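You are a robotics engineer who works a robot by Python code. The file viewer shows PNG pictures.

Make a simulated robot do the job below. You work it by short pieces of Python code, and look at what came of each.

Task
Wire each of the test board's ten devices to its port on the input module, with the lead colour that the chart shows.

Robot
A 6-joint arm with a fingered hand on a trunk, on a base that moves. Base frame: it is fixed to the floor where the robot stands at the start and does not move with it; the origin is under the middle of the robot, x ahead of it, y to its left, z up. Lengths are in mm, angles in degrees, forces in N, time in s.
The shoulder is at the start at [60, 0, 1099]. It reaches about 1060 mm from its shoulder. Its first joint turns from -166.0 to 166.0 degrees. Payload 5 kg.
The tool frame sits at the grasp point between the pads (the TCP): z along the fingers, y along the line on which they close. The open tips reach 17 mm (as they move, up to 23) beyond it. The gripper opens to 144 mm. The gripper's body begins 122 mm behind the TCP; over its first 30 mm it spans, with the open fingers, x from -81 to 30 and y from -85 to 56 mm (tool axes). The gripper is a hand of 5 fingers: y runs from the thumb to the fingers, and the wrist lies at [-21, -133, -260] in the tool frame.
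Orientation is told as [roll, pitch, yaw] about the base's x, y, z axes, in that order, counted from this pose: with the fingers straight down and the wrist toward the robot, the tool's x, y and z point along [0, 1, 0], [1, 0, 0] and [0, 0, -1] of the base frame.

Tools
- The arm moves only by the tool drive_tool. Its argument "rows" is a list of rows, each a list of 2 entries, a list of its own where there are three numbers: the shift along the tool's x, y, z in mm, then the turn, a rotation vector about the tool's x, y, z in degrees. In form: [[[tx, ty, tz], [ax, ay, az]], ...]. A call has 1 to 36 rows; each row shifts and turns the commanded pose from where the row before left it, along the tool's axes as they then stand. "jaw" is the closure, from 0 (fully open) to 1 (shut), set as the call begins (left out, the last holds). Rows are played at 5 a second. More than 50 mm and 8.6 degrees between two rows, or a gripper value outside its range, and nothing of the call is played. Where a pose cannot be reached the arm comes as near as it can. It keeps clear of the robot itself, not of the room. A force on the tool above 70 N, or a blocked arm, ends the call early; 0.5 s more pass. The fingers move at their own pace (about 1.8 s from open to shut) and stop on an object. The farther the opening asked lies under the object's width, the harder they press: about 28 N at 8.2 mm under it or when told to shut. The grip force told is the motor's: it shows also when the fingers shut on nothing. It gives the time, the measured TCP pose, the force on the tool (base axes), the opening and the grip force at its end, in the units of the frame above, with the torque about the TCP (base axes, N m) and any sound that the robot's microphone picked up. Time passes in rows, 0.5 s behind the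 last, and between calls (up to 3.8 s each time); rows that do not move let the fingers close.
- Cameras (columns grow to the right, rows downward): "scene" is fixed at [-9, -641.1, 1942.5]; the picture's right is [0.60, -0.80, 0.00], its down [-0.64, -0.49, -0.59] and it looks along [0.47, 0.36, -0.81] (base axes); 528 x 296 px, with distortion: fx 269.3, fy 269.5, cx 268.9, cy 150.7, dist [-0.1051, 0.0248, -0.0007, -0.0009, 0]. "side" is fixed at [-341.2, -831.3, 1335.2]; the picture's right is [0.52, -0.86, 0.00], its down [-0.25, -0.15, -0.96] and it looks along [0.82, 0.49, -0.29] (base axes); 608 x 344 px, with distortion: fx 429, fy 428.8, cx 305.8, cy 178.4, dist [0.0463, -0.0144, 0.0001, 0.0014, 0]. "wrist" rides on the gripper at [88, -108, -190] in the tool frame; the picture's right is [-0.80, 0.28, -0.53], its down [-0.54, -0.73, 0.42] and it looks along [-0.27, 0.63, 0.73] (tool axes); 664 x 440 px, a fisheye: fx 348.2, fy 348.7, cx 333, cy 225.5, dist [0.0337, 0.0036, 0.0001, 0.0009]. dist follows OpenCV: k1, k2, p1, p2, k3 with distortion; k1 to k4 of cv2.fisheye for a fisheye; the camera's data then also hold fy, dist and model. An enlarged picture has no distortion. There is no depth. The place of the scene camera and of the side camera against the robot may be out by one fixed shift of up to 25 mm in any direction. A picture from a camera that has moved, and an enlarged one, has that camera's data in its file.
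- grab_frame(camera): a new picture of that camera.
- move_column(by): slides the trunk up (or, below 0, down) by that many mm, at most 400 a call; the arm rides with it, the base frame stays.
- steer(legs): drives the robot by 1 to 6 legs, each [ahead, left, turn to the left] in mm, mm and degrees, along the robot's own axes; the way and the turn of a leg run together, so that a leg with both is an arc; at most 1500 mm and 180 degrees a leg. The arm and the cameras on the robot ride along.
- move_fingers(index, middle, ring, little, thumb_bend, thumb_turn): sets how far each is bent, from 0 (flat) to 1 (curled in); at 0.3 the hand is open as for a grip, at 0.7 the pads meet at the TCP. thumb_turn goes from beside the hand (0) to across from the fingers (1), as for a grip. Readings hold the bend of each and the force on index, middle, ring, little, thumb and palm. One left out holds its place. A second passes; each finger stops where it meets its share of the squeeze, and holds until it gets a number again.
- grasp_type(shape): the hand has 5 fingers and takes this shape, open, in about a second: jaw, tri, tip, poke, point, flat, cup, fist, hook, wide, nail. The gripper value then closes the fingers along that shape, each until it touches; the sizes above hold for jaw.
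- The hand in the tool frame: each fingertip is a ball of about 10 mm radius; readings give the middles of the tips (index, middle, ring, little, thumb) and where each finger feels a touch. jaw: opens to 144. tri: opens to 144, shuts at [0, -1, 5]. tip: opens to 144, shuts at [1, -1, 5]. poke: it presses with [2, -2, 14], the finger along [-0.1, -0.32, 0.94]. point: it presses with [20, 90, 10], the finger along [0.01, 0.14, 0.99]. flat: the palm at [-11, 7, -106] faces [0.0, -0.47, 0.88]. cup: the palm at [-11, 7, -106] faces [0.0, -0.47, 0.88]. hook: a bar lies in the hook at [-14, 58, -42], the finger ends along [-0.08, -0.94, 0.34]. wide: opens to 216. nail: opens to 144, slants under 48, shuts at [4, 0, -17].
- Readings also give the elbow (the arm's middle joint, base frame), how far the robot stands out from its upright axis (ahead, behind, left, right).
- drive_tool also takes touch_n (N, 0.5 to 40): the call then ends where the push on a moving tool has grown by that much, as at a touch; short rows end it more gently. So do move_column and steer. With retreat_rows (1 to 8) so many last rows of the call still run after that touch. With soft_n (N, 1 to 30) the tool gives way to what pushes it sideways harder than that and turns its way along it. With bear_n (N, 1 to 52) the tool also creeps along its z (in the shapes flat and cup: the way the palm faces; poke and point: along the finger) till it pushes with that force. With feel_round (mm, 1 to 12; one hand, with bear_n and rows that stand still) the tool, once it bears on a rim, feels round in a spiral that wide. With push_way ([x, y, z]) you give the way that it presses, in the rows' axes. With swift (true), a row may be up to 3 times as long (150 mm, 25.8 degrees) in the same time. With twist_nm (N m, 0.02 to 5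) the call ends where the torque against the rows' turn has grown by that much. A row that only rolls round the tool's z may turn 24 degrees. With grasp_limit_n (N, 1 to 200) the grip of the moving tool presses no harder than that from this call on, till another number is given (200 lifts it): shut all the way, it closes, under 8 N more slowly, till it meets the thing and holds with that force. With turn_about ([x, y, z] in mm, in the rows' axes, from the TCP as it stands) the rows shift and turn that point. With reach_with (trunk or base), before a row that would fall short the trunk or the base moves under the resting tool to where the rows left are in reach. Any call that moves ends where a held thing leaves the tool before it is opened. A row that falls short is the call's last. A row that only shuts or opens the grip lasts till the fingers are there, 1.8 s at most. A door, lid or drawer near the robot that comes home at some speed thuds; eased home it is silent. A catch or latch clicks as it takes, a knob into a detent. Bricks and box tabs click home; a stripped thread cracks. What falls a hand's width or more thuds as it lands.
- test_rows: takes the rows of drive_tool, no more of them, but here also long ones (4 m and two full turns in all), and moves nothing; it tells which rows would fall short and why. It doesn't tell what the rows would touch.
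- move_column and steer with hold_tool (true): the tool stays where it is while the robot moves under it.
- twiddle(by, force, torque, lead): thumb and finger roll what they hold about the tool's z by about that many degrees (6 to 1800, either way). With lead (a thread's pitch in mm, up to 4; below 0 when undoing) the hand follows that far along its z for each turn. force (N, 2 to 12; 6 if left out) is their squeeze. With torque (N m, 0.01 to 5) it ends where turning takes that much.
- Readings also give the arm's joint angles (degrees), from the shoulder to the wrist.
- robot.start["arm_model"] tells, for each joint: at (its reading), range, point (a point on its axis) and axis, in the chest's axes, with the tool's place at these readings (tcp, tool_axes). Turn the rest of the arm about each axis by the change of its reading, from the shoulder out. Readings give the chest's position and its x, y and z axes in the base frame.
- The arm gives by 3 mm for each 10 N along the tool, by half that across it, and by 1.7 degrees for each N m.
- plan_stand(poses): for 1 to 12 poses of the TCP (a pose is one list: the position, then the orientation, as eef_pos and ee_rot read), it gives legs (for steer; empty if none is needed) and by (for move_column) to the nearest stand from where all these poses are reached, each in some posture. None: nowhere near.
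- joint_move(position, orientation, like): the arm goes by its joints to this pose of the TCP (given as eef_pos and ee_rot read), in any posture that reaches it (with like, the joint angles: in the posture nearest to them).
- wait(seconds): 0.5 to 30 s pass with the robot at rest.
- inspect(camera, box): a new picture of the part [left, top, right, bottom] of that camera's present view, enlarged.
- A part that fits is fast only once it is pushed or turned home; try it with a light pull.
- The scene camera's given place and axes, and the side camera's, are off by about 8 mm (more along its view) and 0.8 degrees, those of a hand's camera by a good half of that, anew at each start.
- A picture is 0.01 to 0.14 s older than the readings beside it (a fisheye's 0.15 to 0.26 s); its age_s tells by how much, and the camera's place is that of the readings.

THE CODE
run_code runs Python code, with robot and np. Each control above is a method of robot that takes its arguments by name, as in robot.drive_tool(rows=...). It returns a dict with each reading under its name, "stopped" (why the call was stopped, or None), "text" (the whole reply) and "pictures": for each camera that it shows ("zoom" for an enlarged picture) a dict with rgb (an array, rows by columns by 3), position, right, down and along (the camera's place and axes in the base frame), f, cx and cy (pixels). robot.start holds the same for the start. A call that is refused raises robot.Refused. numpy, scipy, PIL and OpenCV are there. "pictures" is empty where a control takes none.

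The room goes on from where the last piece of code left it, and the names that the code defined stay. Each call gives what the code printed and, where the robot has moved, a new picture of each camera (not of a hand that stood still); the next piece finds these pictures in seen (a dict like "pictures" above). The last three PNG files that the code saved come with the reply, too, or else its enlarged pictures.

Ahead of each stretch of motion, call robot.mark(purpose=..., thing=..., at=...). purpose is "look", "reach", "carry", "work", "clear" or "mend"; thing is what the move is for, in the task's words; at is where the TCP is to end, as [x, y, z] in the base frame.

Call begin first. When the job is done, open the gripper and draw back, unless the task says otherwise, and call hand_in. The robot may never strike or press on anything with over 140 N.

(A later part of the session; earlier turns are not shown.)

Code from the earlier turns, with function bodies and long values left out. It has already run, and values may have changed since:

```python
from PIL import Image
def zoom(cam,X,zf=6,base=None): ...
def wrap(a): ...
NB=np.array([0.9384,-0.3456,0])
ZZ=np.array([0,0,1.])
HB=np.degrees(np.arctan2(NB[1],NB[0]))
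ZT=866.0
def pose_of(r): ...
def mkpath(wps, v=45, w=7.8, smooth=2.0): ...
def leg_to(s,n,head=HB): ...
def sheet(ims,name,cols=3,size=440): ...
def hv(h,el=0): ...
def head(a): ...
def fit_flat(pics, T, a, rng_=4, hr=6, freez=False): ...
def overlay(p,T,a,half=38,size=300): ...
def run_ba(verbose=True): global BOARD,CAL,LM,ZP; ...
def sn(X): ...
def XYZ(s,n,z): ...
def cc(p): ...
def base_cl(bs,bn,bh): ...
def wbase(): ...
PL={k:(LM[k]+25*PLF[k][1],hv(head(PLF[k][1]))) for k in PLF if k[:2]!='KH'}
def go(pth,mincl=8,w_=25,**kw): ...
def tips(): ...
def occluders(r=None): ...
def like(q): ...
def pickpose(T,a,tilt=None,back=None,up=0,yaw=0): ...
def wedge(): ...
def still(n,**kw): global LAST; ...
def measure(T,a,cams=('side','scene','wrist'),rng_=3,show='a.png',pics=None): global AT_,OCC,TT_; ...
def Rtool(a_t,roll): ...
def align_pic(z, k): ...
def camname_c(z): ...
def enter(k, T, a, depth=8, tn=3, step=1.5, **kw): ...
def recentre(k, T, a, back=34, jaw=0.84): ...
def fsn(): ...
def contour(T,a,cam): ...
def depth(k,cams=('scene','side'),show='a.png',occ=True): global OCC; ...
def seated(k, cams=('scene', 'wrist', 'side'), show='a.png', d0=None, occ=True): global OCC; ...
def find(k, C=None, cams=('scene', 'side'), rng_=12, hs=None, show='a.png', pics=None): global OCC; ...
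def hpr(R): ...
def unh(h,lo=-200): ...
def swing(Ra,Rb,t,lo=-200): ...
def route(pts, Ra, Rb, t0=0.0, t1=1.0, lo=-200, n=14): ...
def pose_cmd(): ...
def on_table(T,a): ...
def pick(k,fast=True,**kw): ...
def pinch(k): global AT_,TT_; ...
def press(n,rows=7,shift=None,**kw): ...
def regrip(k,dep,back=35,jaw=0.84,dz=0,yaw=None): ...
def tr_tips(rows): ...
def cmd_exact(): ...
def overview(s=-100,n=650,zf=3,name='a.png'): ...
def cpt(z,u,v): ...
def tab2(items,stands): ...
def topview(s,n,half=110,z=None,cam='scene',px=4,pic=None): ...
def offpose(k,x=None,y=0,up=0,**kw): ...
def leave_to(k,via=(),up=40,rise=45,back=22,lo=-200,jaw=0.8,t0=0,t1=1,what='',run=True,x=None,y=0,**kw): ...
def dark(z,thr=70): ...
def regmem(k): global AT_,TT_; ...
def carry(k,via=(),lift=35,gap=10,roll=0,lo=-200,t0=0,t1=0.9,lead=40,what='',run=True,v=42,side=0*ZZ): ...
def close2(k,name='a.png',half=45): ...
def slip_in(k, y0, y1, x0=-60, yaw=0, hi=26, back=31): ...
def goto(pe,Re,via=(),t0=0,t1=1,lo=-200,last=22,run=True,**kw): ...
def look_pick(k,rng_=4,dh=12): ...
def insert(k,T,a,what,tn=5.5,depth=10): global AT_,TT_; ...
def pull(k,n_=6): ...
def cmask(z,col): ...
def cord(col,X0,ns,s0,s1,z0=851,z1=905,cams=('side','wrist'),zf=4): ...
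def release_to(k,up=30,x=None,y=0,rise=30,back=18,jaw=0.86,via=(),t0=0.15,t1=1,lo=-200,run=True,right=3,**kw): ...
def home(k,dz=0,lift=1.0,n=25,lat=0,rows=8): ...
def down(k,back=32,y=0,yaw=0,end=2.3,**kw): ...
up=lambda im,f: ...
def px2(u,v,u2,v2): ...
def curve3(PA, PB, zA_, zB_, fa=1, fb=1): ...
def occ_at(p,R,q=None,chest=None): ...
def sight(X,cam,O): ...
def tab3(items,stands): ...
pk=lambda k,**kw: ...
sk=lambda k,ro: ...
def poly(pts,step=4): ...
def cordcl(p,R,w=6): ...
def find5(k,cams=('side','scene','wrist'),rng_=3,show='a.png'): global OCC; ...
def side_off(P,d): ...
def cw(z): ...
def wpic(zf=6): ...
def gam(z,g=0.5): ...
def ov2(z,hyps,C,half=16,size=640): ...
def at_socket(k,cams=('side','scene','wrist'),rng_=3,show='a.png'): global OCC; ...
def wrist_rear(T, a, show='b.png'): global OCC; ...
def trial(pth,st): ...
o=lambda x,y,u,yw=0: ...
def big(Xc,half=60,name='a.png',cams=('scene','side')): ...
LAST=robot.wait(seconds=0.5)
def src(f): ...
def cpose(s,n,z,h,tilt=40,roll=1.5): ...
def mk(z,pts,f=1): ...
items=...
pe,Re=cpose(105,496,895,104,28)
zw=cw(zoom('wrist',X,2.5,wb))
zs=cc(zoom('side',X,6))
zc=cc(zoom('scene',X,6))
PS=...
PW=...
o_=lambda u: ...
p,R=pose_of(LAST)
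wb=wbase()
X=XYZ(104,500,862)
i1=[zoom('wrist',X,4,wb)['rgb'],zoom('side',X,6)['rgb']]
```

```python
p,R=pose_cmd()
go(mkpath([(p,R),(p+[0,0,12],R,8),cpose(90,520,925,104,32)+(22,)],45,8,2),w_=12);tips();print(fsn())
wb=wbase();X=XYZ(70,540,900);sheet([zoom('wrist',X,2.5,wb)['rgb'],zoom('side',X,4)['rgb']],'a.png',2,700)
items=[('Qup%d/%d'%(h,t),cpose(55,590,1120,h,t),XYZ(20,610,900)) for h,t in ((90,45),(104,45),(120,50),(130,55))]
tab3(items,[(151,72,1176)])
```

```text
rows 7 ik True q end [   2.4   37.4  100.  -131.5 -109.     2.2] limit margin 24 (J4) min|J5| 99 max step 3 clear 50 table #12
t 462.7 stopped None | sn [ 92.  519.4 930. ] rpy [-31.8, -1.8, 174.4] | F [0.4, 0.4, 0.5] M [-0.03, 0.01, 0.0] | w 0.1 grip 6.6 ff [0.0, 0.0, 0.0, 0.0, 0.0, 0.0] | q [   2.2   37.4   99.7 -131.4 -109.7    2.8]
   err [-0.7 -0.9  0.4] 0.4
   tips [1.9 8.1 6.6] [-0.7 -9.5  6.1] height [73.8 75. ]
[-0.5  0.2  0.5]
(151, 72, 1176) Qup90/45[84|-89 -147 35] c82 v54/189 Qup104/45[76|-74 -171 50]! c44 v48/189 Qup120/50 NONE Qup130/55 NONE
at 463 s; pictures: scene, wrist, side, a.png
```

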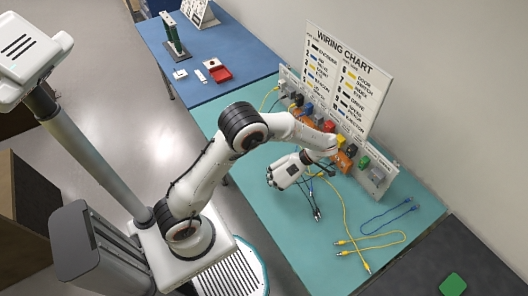

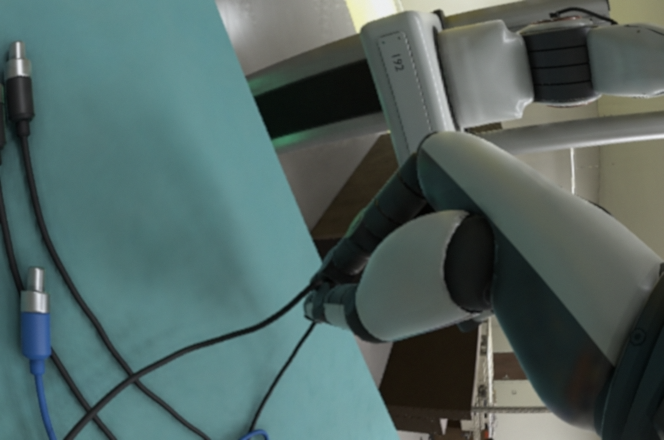

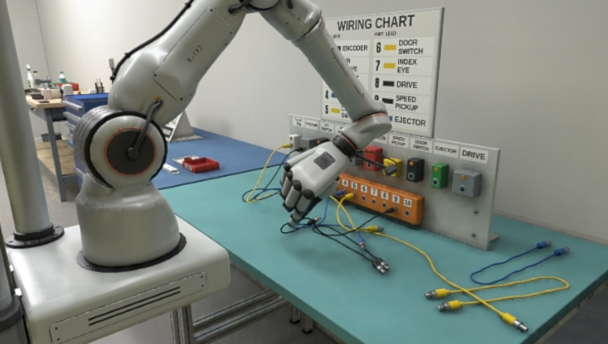

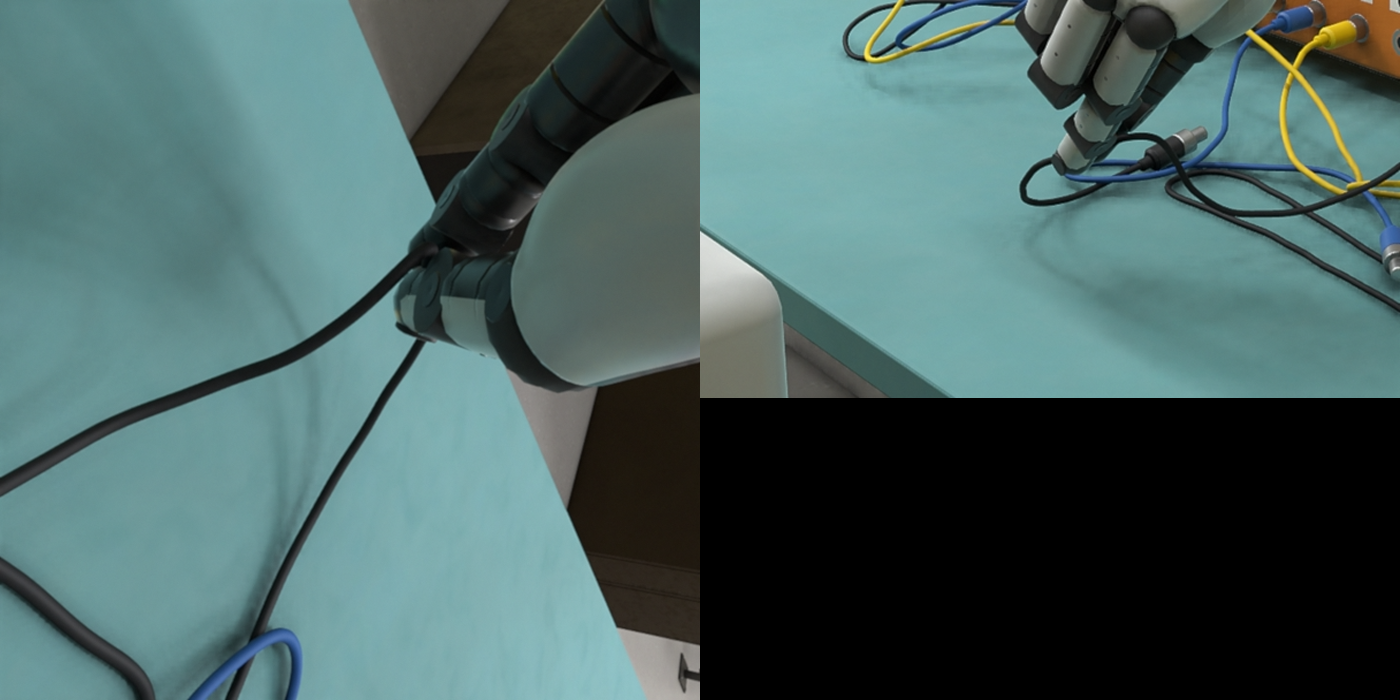

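```python
p,R=pose_cmd()
go(mkpath([(p,R),cpose(78,535,1010,98,32)+(26,),cpose(66,572,1118,90,32)+(22,)],45,8,2),w_=12);print(fsn())
wb=wbase();X=XYZ(20,610,930);sheet([zoom('wrist',X,2,wb)['rgb'],zoom('side',X,3)['rgb'],zoom('scene',XYZ(0,620,880),4)['rgb']],'a.png',2,700)
```

```text
rows 11 ik True q end [   3.6   25.5   88.1 -102.  -140.1   38.9] limit margin 24 (J5) min|J5| 109 max step 5 clear 99 chart #24
t 465.5 stopped None | sn [  68.4  573.  1122.4] rpy [-32.0, -1.7, 160.5] | F [1.9, -1.6, -2.4] M [0.0, 0.01, 0.01] | w 0.1 grip 13.9 ff [0.0, 0.1, 0.0, 0.0, 0.0, 0.0] | q [   3.6   25.9   87.4 -101.2 -141.3   39.7]
   err [-0.2  1.4 -0.2] 0.33
[ 0.9  2.3 -2.4]
at 466 s; pictures: scene, wrist, side, a.png
```

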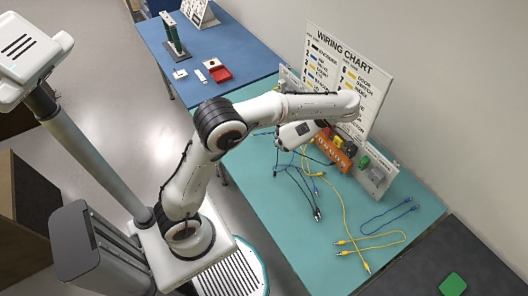

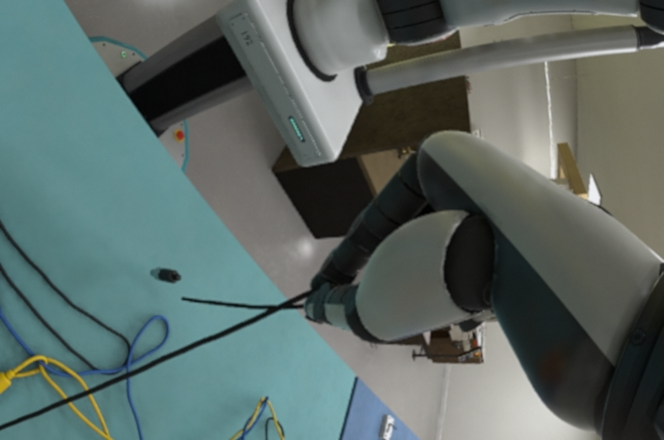

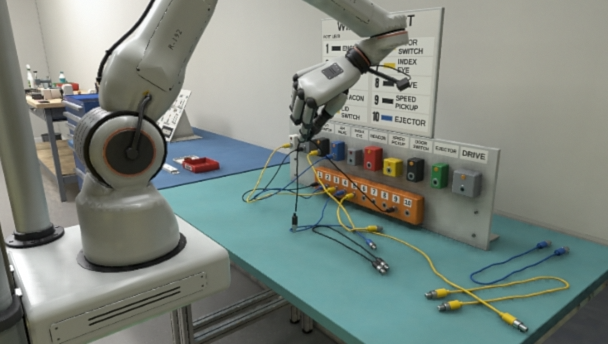

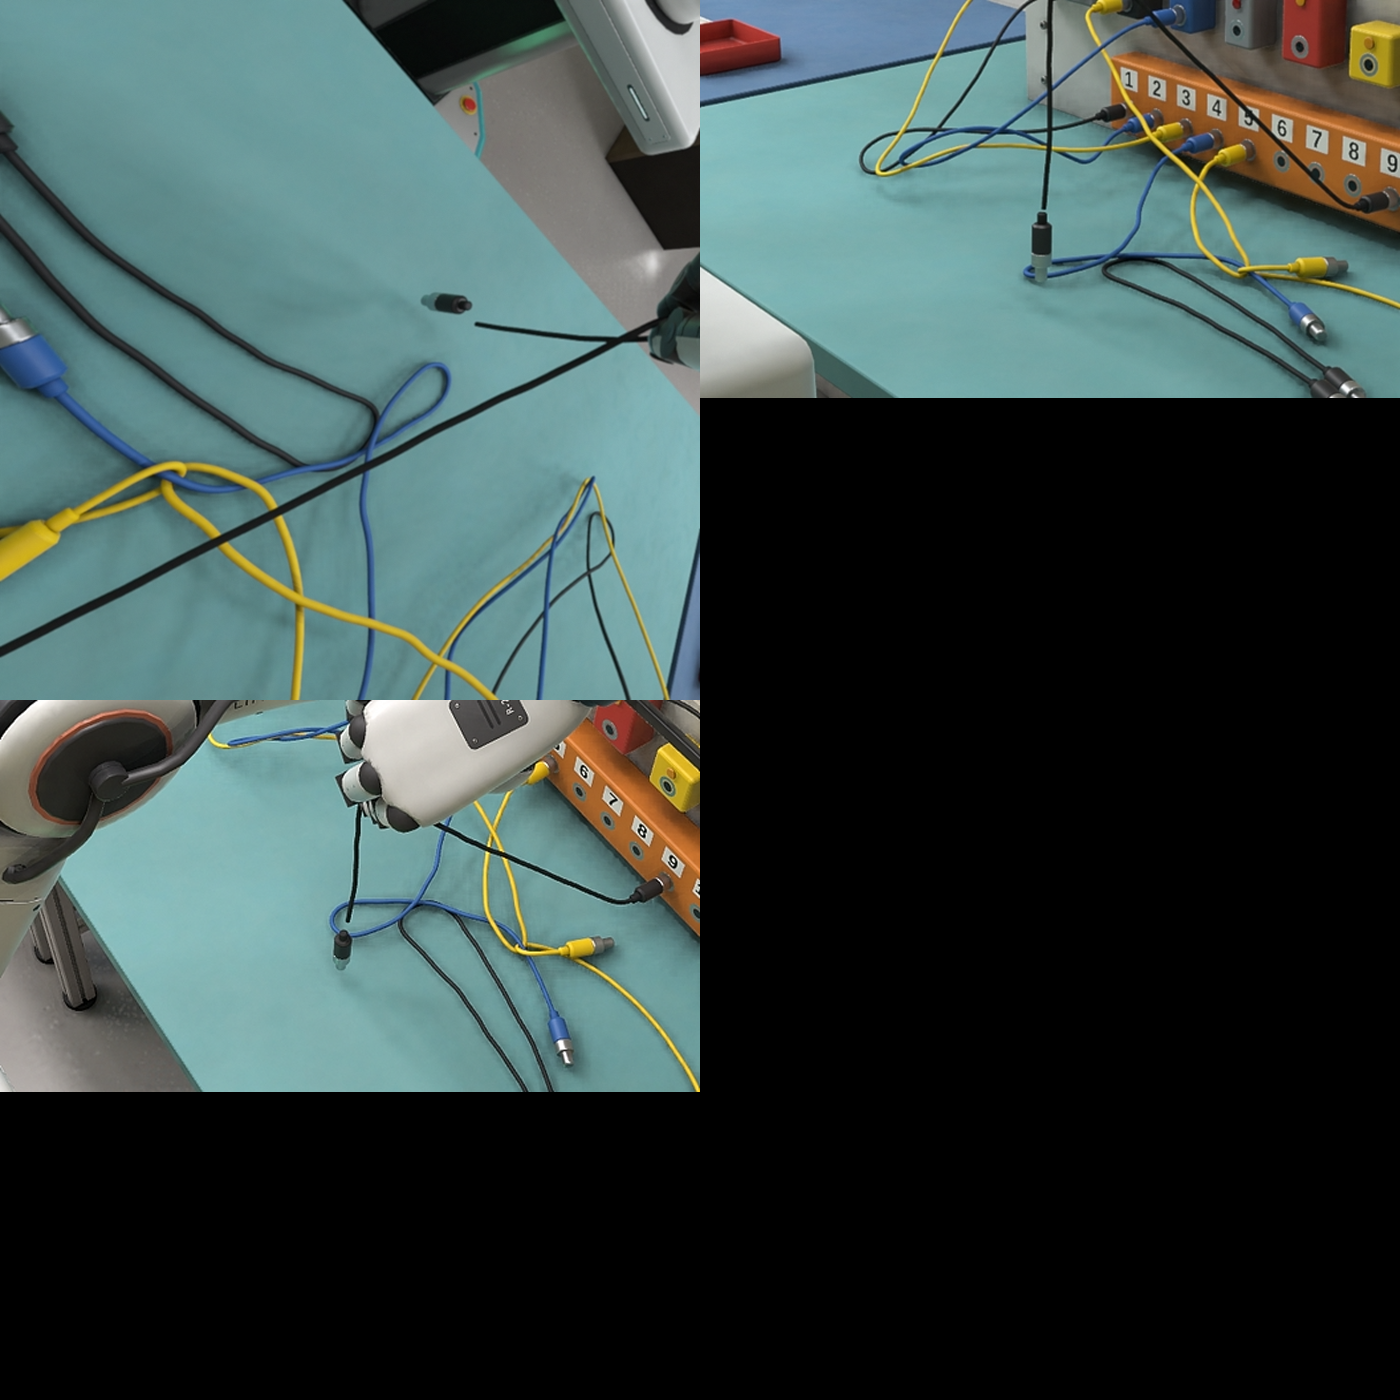

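```python
p,R=pose_cmd()
robot.mark(purpose='mend',thing='black lead (speed pickup, port 9): lay it down clear of the others',at=cpose(160,494,880,95,32)[0].round().tolist())
go(mkpath([(p,R),cpose(60,570,1092,90,32)+(10,),cpose(108,565,1045,92,32)+(20,),cpose(168,540,965,95,32)+(24,),cpose(162,494,882,95,32)+(20,)],45,8,2),w_=12);print(fsn())
wb=wbase();X=XYZ(40,560,870);sheet([zoom('wrist',X,2,wb)['rgb'],zoom('side',X,3.5)['rgb'],zoom('scene',X,4)['rgb']],'a.png',2,700)
```

```text
rows 18 ik True q end [  13.2   39.2  105.3 -137.   -99.9   -4.8] limit margin 23 (J5) min|J5| 100 max step 4 clear 68 table #12
t 469.7 stopped None | sn [163.4 495.  885.3] rpy [-32.4, -1.3, 165.0] | F [-0.5, -0.1, -0.1] M [-0.04, 0.01, 0.03] | w 0.1 grip 6.2 ff [0.0, 0.1, 0.1, 0.0, 0.1, 0.0] | q [  13.3   39.3  105.1 -136.7 -100.    -4.9]
   err [-1.3  1.2 -1.3] 0.51
[ 0.3 -0.4 -0.1]
at 470 s; pictures: scene, wrist, side, a.png
```

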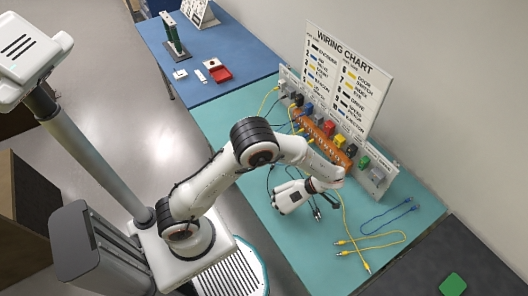

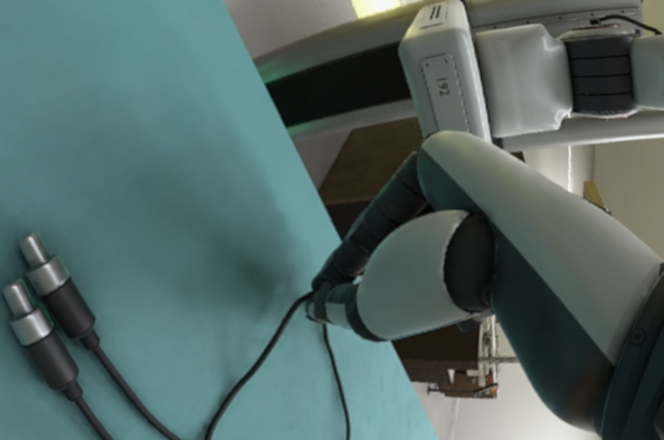

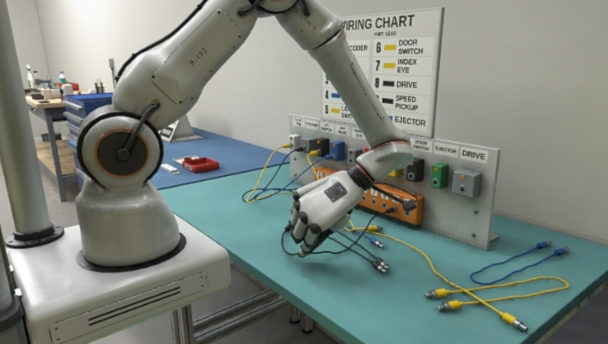

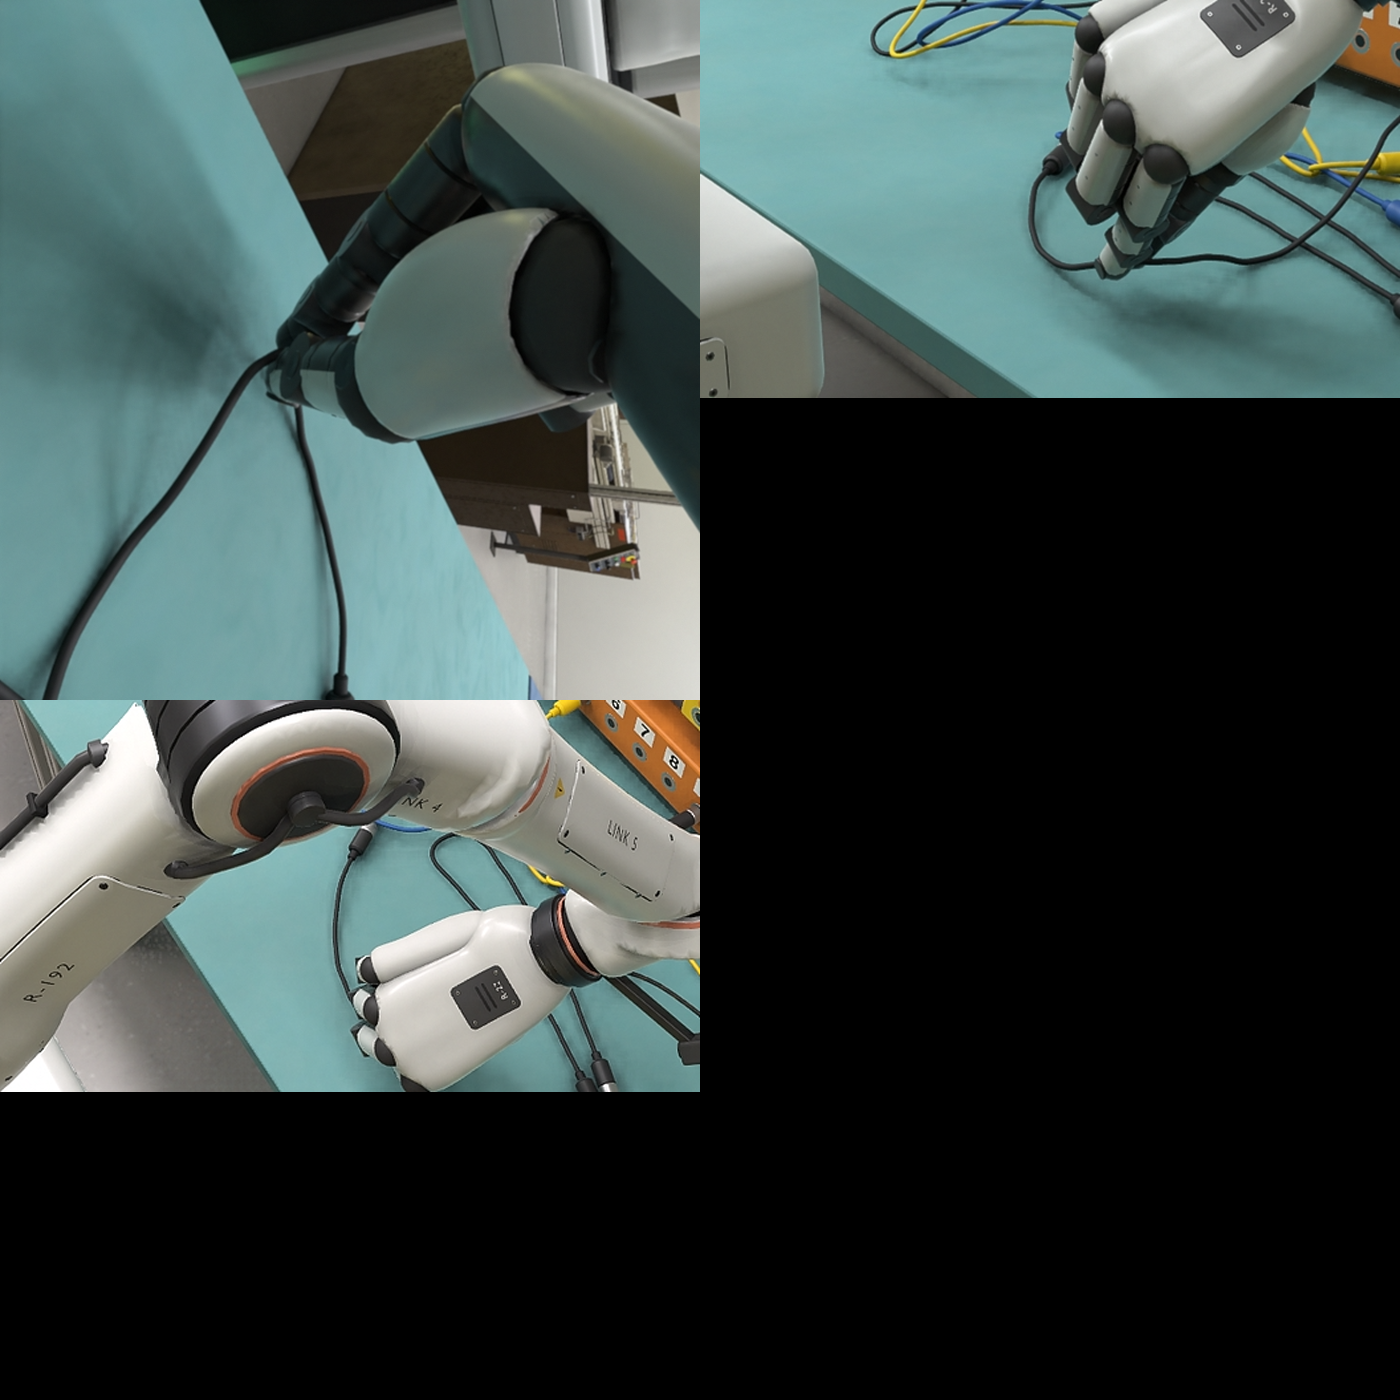

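```python
ims=find('KAb',C=XYZ(-12,575,ZP),cams=('scene','side'),hs=range(0,60,8),rng_=15,show=None)
ims+=find('BMb',C=XYZ(180,680,ZP),cams=('side',),hs=range(-135,-85,6),rng_=20,show=None)
ims+=find('YXa',C=XYZ(140,745,ZP),cams=('side',),hs=range(-60,-10,6),rng_=15,show=None)
sheet(ims,'b.png',4,380)
z=zoom('side',XYZ(140,690,860),6);Image.fromarray(mk(z,[],2)).save('a.png')
```

```text
KAb tip [-34.1 607.  857.4] heading 31.0 score 0.50
  BMb tip [216.8 686.1 857.4] heading -102.5 score 0.39
  YXa tip [138.2 768.1 857.4] heading -12.1 score 0.59
at 470 s; pictures: b.png, a.png
```

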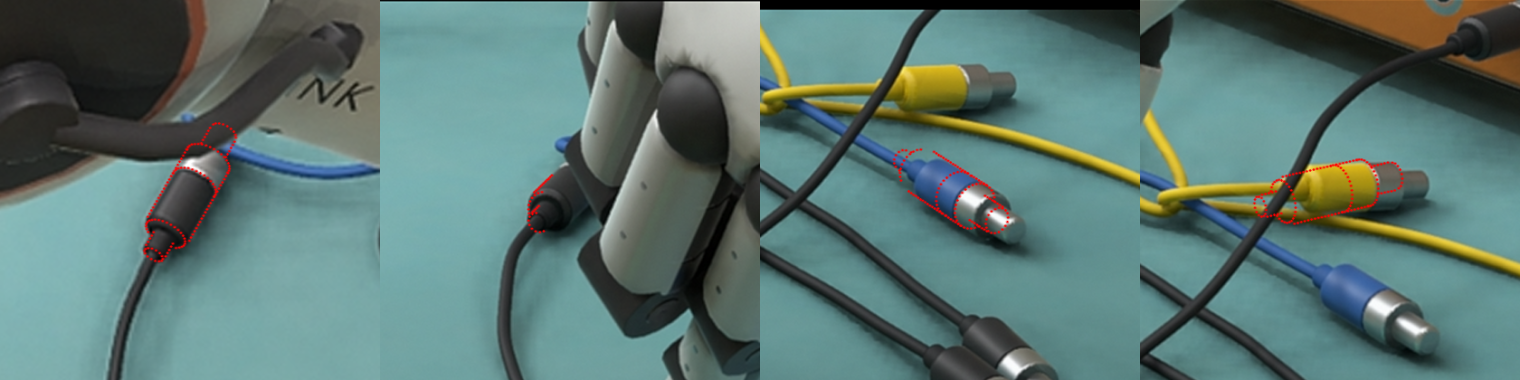

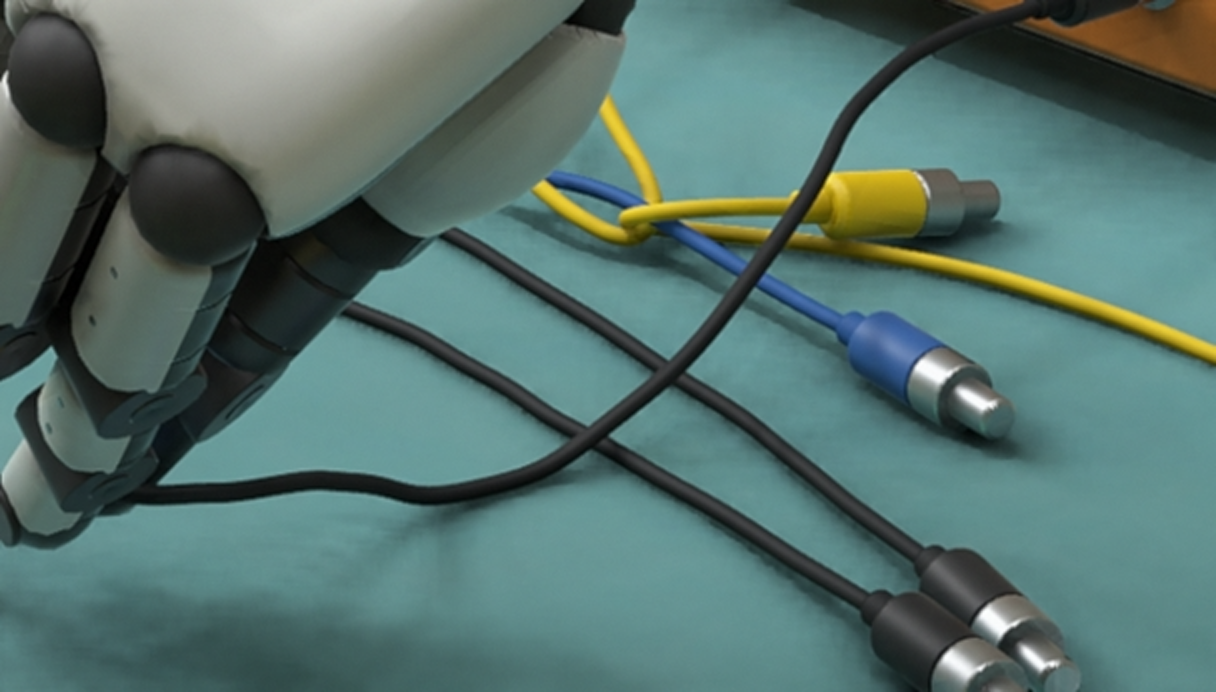

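```python
find('BMb',C=XYZ(198,688,ZP),cams=('side',),hs=range(-116,-95,4),rng_=8,show=None)
def front(k,back=32):
    T,a=PL[k];a=hv(head(a));PL[k+'f']=(T-back*a-32*a,-a);return k+'f'
kf=front('BMb')
p,R=pose_cmd();pe,Re=offpose(kf,-32,0,30)
tab3([pk(kf),('end',cpose(355,648,860,78,55),XYZ(355,648,860))],[(151,72,1176)])
wps=[(p,R),(p+[0,0,-5],R,2),(p+[0,0,3],R,4),(p+[0,0,50],R,18)]+route([p+[0,0,50],pe+[0,0,35]],R,Re,0.05,1)[1:]+[(pe,Re,15)]
pth=mkpath(wps,45,8,2)
robot.mark(purpose='mend',thing='blue lead (beacon, port 4) plug: draw it out of the yellow hook',at=pickpose(*PL[kf])[0].round().tolist())
go(pth,w_=14,jaw=0.82)
ims=find('BMb',cams=('side','scene','wrist'),hs=range(-116,-95,4),rng_=8,show='b.png')
wb=wbase();X=XYZ(150,700,857);sheet([zoom('wrist',X,2.5,wb)['rgb'],zoom('side',X,4)['rgb'],zoom('scene',X,4)['rgb']],'a.png',2,760)
```

```text
BMb tip [226.1 684.8 857.4] heading -100.4 score 0.51
(151, 72, 1176) BMbf[50|-90 -142 19] c14 v-50/164 end NONE
rows 17 ik True q end [  22.3   71.1   53.1  -89.4 -144.2   21.8] limit margin 18 (J5) min|J5| 99 max step 11 clear 15 devices #24
t 474.4 stopped None | sn [200.5 688.9 893.2] rpy [-54.9, -1.8, 150.0] | F [-0.5, 0.4, -0.3] M [0.0, -0.02, 0.02] | w 25.1 grip 0.1 ff [0.0, 0.0, 0.0, 0.1, 0.0, 0.0] | q [  22.4   71.2   52.7  -88.8 -145.1   22.6]
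   err [ 1.9 -0.4  0.8] 0.36
  BMb tip [224.  689.2 857.4] heading -101.0 score 0.29
at 474 s; pictures: scene, wrist, side, b.png, a.png
```

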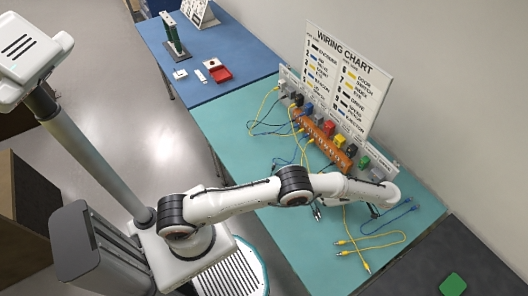

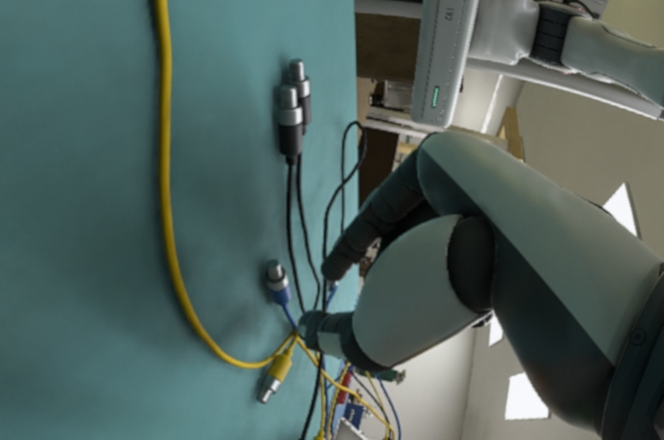

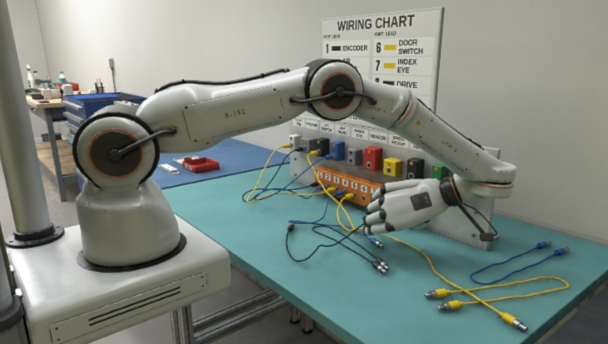

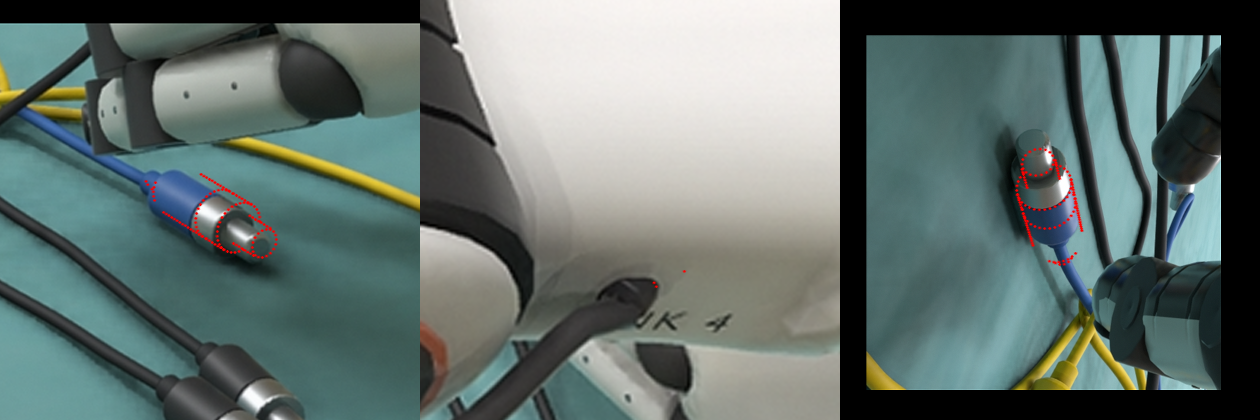

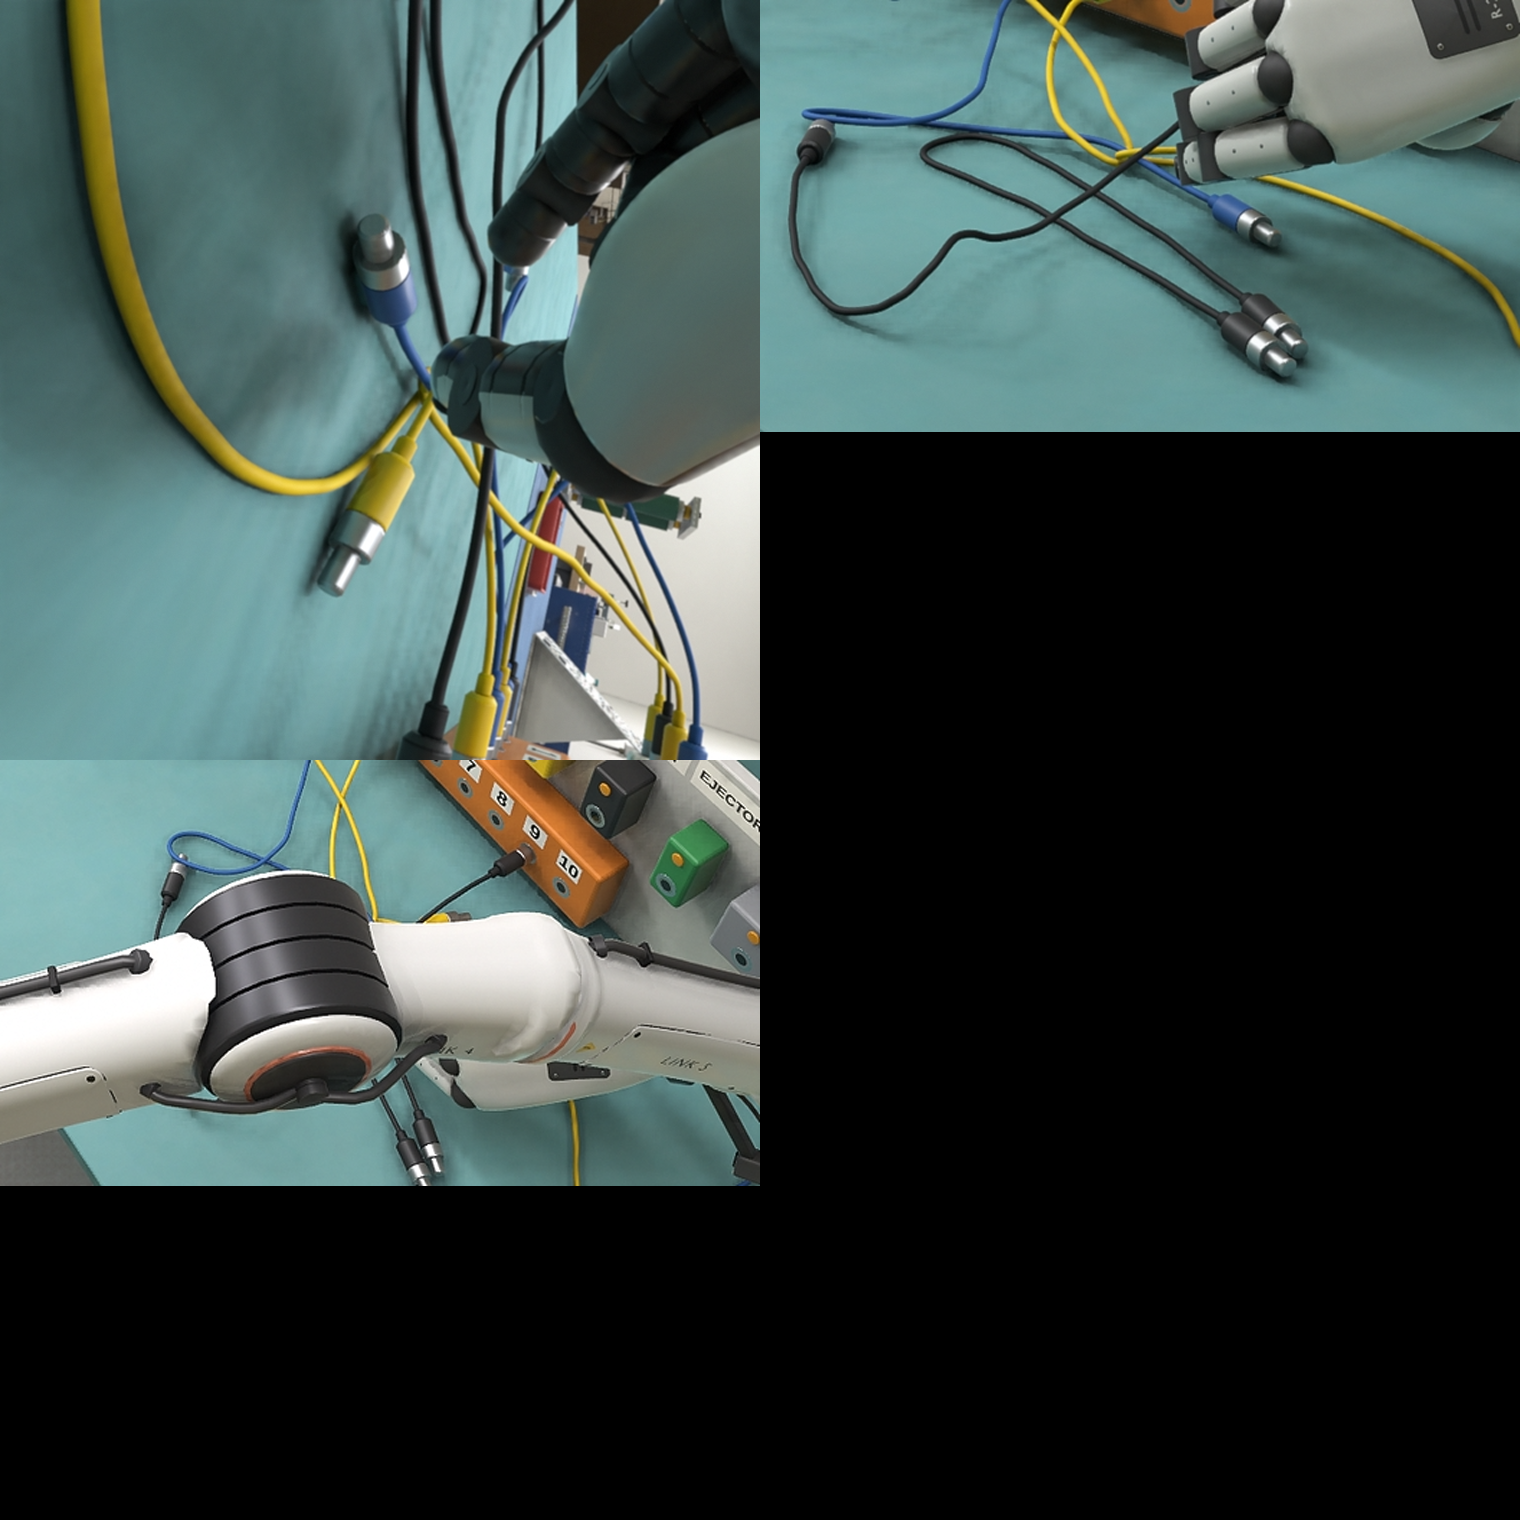

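```python
PL['BMb']=(XYZ(228,684,ZP),hv(HB-100))
ims=find('BMb',cams=('side','wrist'),hs=range(-110,-92,3),rng_=5,show='b.png')
for st in ((151,72,1176),):
  for s_,n_ in ((300,665),(340,655)):
    tab3([('%d h%d t%d'%(s_,h,t),cpose(s_,n_,860,h,t),XYZ(s_,n_,860)) for h,t in ((78,45),(70,55),(60,55),(66,45),(55,45))],[st])
print(robot.start['arm_model'] if False else [j['range'] for j in robot.start['arm_model']['joints']] if 'joints' in robot.start['arm_model'] else robot.start['arm_model'].keys())
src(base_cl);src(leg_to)
```

```text
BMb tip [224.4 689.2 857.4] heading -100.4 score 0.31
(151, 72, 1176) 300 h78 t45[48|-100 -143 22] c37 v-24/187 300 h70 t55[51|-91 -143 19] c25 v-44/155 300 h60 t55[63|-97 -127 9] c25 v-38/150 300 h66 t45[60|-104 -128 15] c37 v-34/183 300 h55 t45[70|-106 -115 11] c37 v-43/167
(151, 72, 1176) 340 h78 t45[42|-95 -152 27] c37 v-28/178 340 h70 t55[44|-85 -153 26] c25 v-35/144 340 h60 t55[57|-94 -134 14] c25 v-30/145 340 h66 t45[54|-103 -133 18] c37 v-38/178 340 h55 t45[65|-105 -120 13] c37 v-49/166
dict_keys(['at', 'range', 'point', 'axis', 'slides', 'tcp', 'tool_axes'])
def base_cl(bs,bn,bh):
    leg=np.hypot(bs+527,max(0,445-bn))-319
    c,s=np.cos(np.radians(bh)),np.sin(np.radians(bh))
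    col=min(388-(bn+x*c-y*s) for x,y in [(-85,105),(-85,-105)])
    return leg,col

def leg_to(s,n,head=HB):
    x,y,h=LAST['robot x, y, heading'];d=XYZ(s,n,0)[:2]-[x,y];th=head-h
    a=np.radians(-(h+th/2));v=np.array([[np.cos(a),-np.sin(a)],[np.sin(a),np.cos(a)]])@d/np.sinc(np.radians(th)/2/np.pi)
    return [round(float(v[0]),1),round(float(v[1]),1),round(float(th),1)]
at 474 s; pictures: b.png
```

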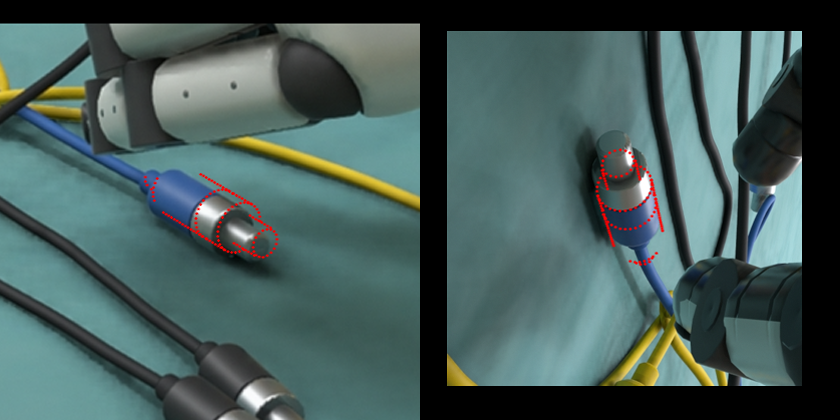

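```python
OCC=occluders();wb=wbase();C=XYZ(200,688,ZP)
pics=[cc(zoom('side',C,6)),cw(zoom('wrist',C,5,wb))]
best=[]
for s_,n_ in ((228,682),(230,680),(226,684),(232,682),(228,679)):
    for h in (-104,-100):
        T,a,sc=fit_flat(pics,XYZ(s_,n_,ZP),hv(HB+h),1.0,3);best.append((sc,T,a))
best.sort(key=lambda x:-x[0])
for sc,T,a in best[:5]: print(sn(T),round(wrap(head(a)-HB),1),round(sc,2))
sc,T,a=best[0];sheet([overlay(z,T,a,45,520) for z in pics],'b.png',2,520)
print(robot.start['arm_model']['range'])
```

```text
[226.3 685.3 857.4] -100.8 0.45
[226.3 685.3 857.4] -100.8 0.45
[226.3 685.3 857.4] -100.8 0.45
[226.3 685.3 857.4] -100.8 0.45
[226.3 685.3 857.4] -100.8 0.44
[[-164.0, 164.0], [-84.0, 118.0], [0.0, 0.0], [2.0, 147.0], [-164.0, 164.0], [-164.0, 164.0], [-172.0, 172.0]]
at 474 s; pictures: b.png
```

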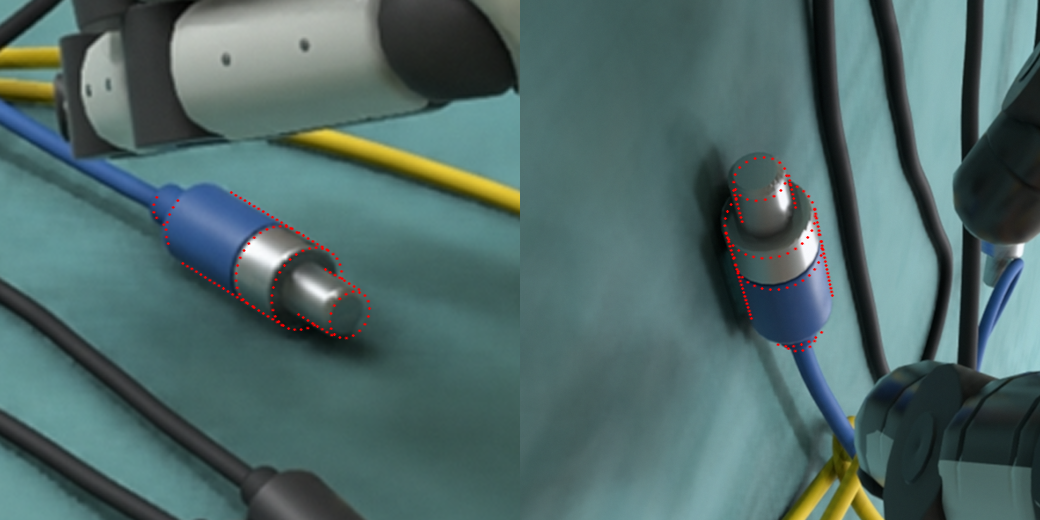

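```python
PL['BMb']=(T+0.5*(-NB),a);kf=front('BMb',31)
down(kf,32,yaw=-5)
ok=pinch(kf);print(ok)
if ok:
    p,R=pose_cmd()
    pth=mkpath([(p,R),(p+[0,0,7],R,6),cpose(270,680,867,73,54)+(16,),cpose(342,664,866,70,52)+(16,),cpose(346,663,861.5,70,52)+(4,)],45,8,2)
    robot.mark(purpose='mend',thing='blue lead (beacon, port 4) plug: draw it out of the yellow hook',at=pth[-1][0].round().tolist())
    go(pth,w_=12,grasp_limit_n=14);tips();print(fsn())
X=XYZ(170,690,857);sheet([zoom('wrist',X,2.5,wbase())['rgb'],zoom('side',X,3.2)['rgb'],zoom('scene',XYZ(80,690,857),4)['rgb']],'a.png',2,760)
```

```text
rows 7 ik True q end [  23.7   71.2   57.3  -94.6 -133.7   14.3] limit margin 18 (J5) min|J5| 134 max step 5 clear 15 devices #24
t 476.9 stopped None | sn [199.9 690.1 864.8] rpy [-54.9, -1.1, 144.1] | F [0.0, -0.3, 1.9] M [-0.02, -0.07, 0.02] | w 25.4 grip 0.1 ff [0.0, 0.1, 0.1, 0.0, 1.7, 0.0] | q [  23.8   70.6   58.4  -95.5 -132.3   13. ]
   err [0.1 1.1 0.1] 0.53
   touch [None, None, None, None, [4.4, -29.0, 17.7]]
   tips [ 0.3 24.2  5.6] [ -1.2 -24.1   4.6] height [11.9 12.8]
t 479.1 stopped None | sn [198.9 688.5 864.7] rpy [-55.0, -1.3, 144.1] | F [-1.0, 1.1, 7.2] M [0.11, 0.08, -0.02] | w 8.6 grip 5.3 ff [10.8, 0.0, 0.0, 0.1, 5.2, 0.0] | q [  23.8   70.7   58.3  -95.2 -132.6   13.2]
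   touch [[3.3, 13.2, 13.9], None, None, None, [2.2, -9.4, 5.9]]
   tips [ 1.6 15.4  6.4] [ -0.2 -16.3   4.7] height [10.2 11.9]
   touch-tip [ 1.7 -2.2  7.5] [2.4 6.9 1.2] tips apart 31.8
True
rows 15 ik True q end [  35.6   78.4   41.5  -86.1 -153.5   29.9] limit margin 10 (J5) min|J5| 133 max step 2 clear 24 table #25
t 482.4 stopped None | sn [350.5 661.4 867. ] rpy [-52.0, -1.5, 140.5] | F [0.5, 0.0, -0.8] M [0.01, -0.01, 0.01] | w 7.8 grip 6.4 ff [6.8, 0.0, 0.0, 0.1, 6.8, 0.0] | q [  35.6   78.    42.   -86.3 -153.5   29.6]
   err [0.8 0.2 2.1] 0.27
   touch [[1.3, 5.9, 7.5], None, None, None, [2.3, -7.5, 5.1]]
   tips [ 0.5 14.   5.5] [ -0.3 -17.2   3.9] height [13.7 14.5]
[-0.2  0.5 -0.8]
at 482 s; pictures: scene, wrist, side, a.png
```

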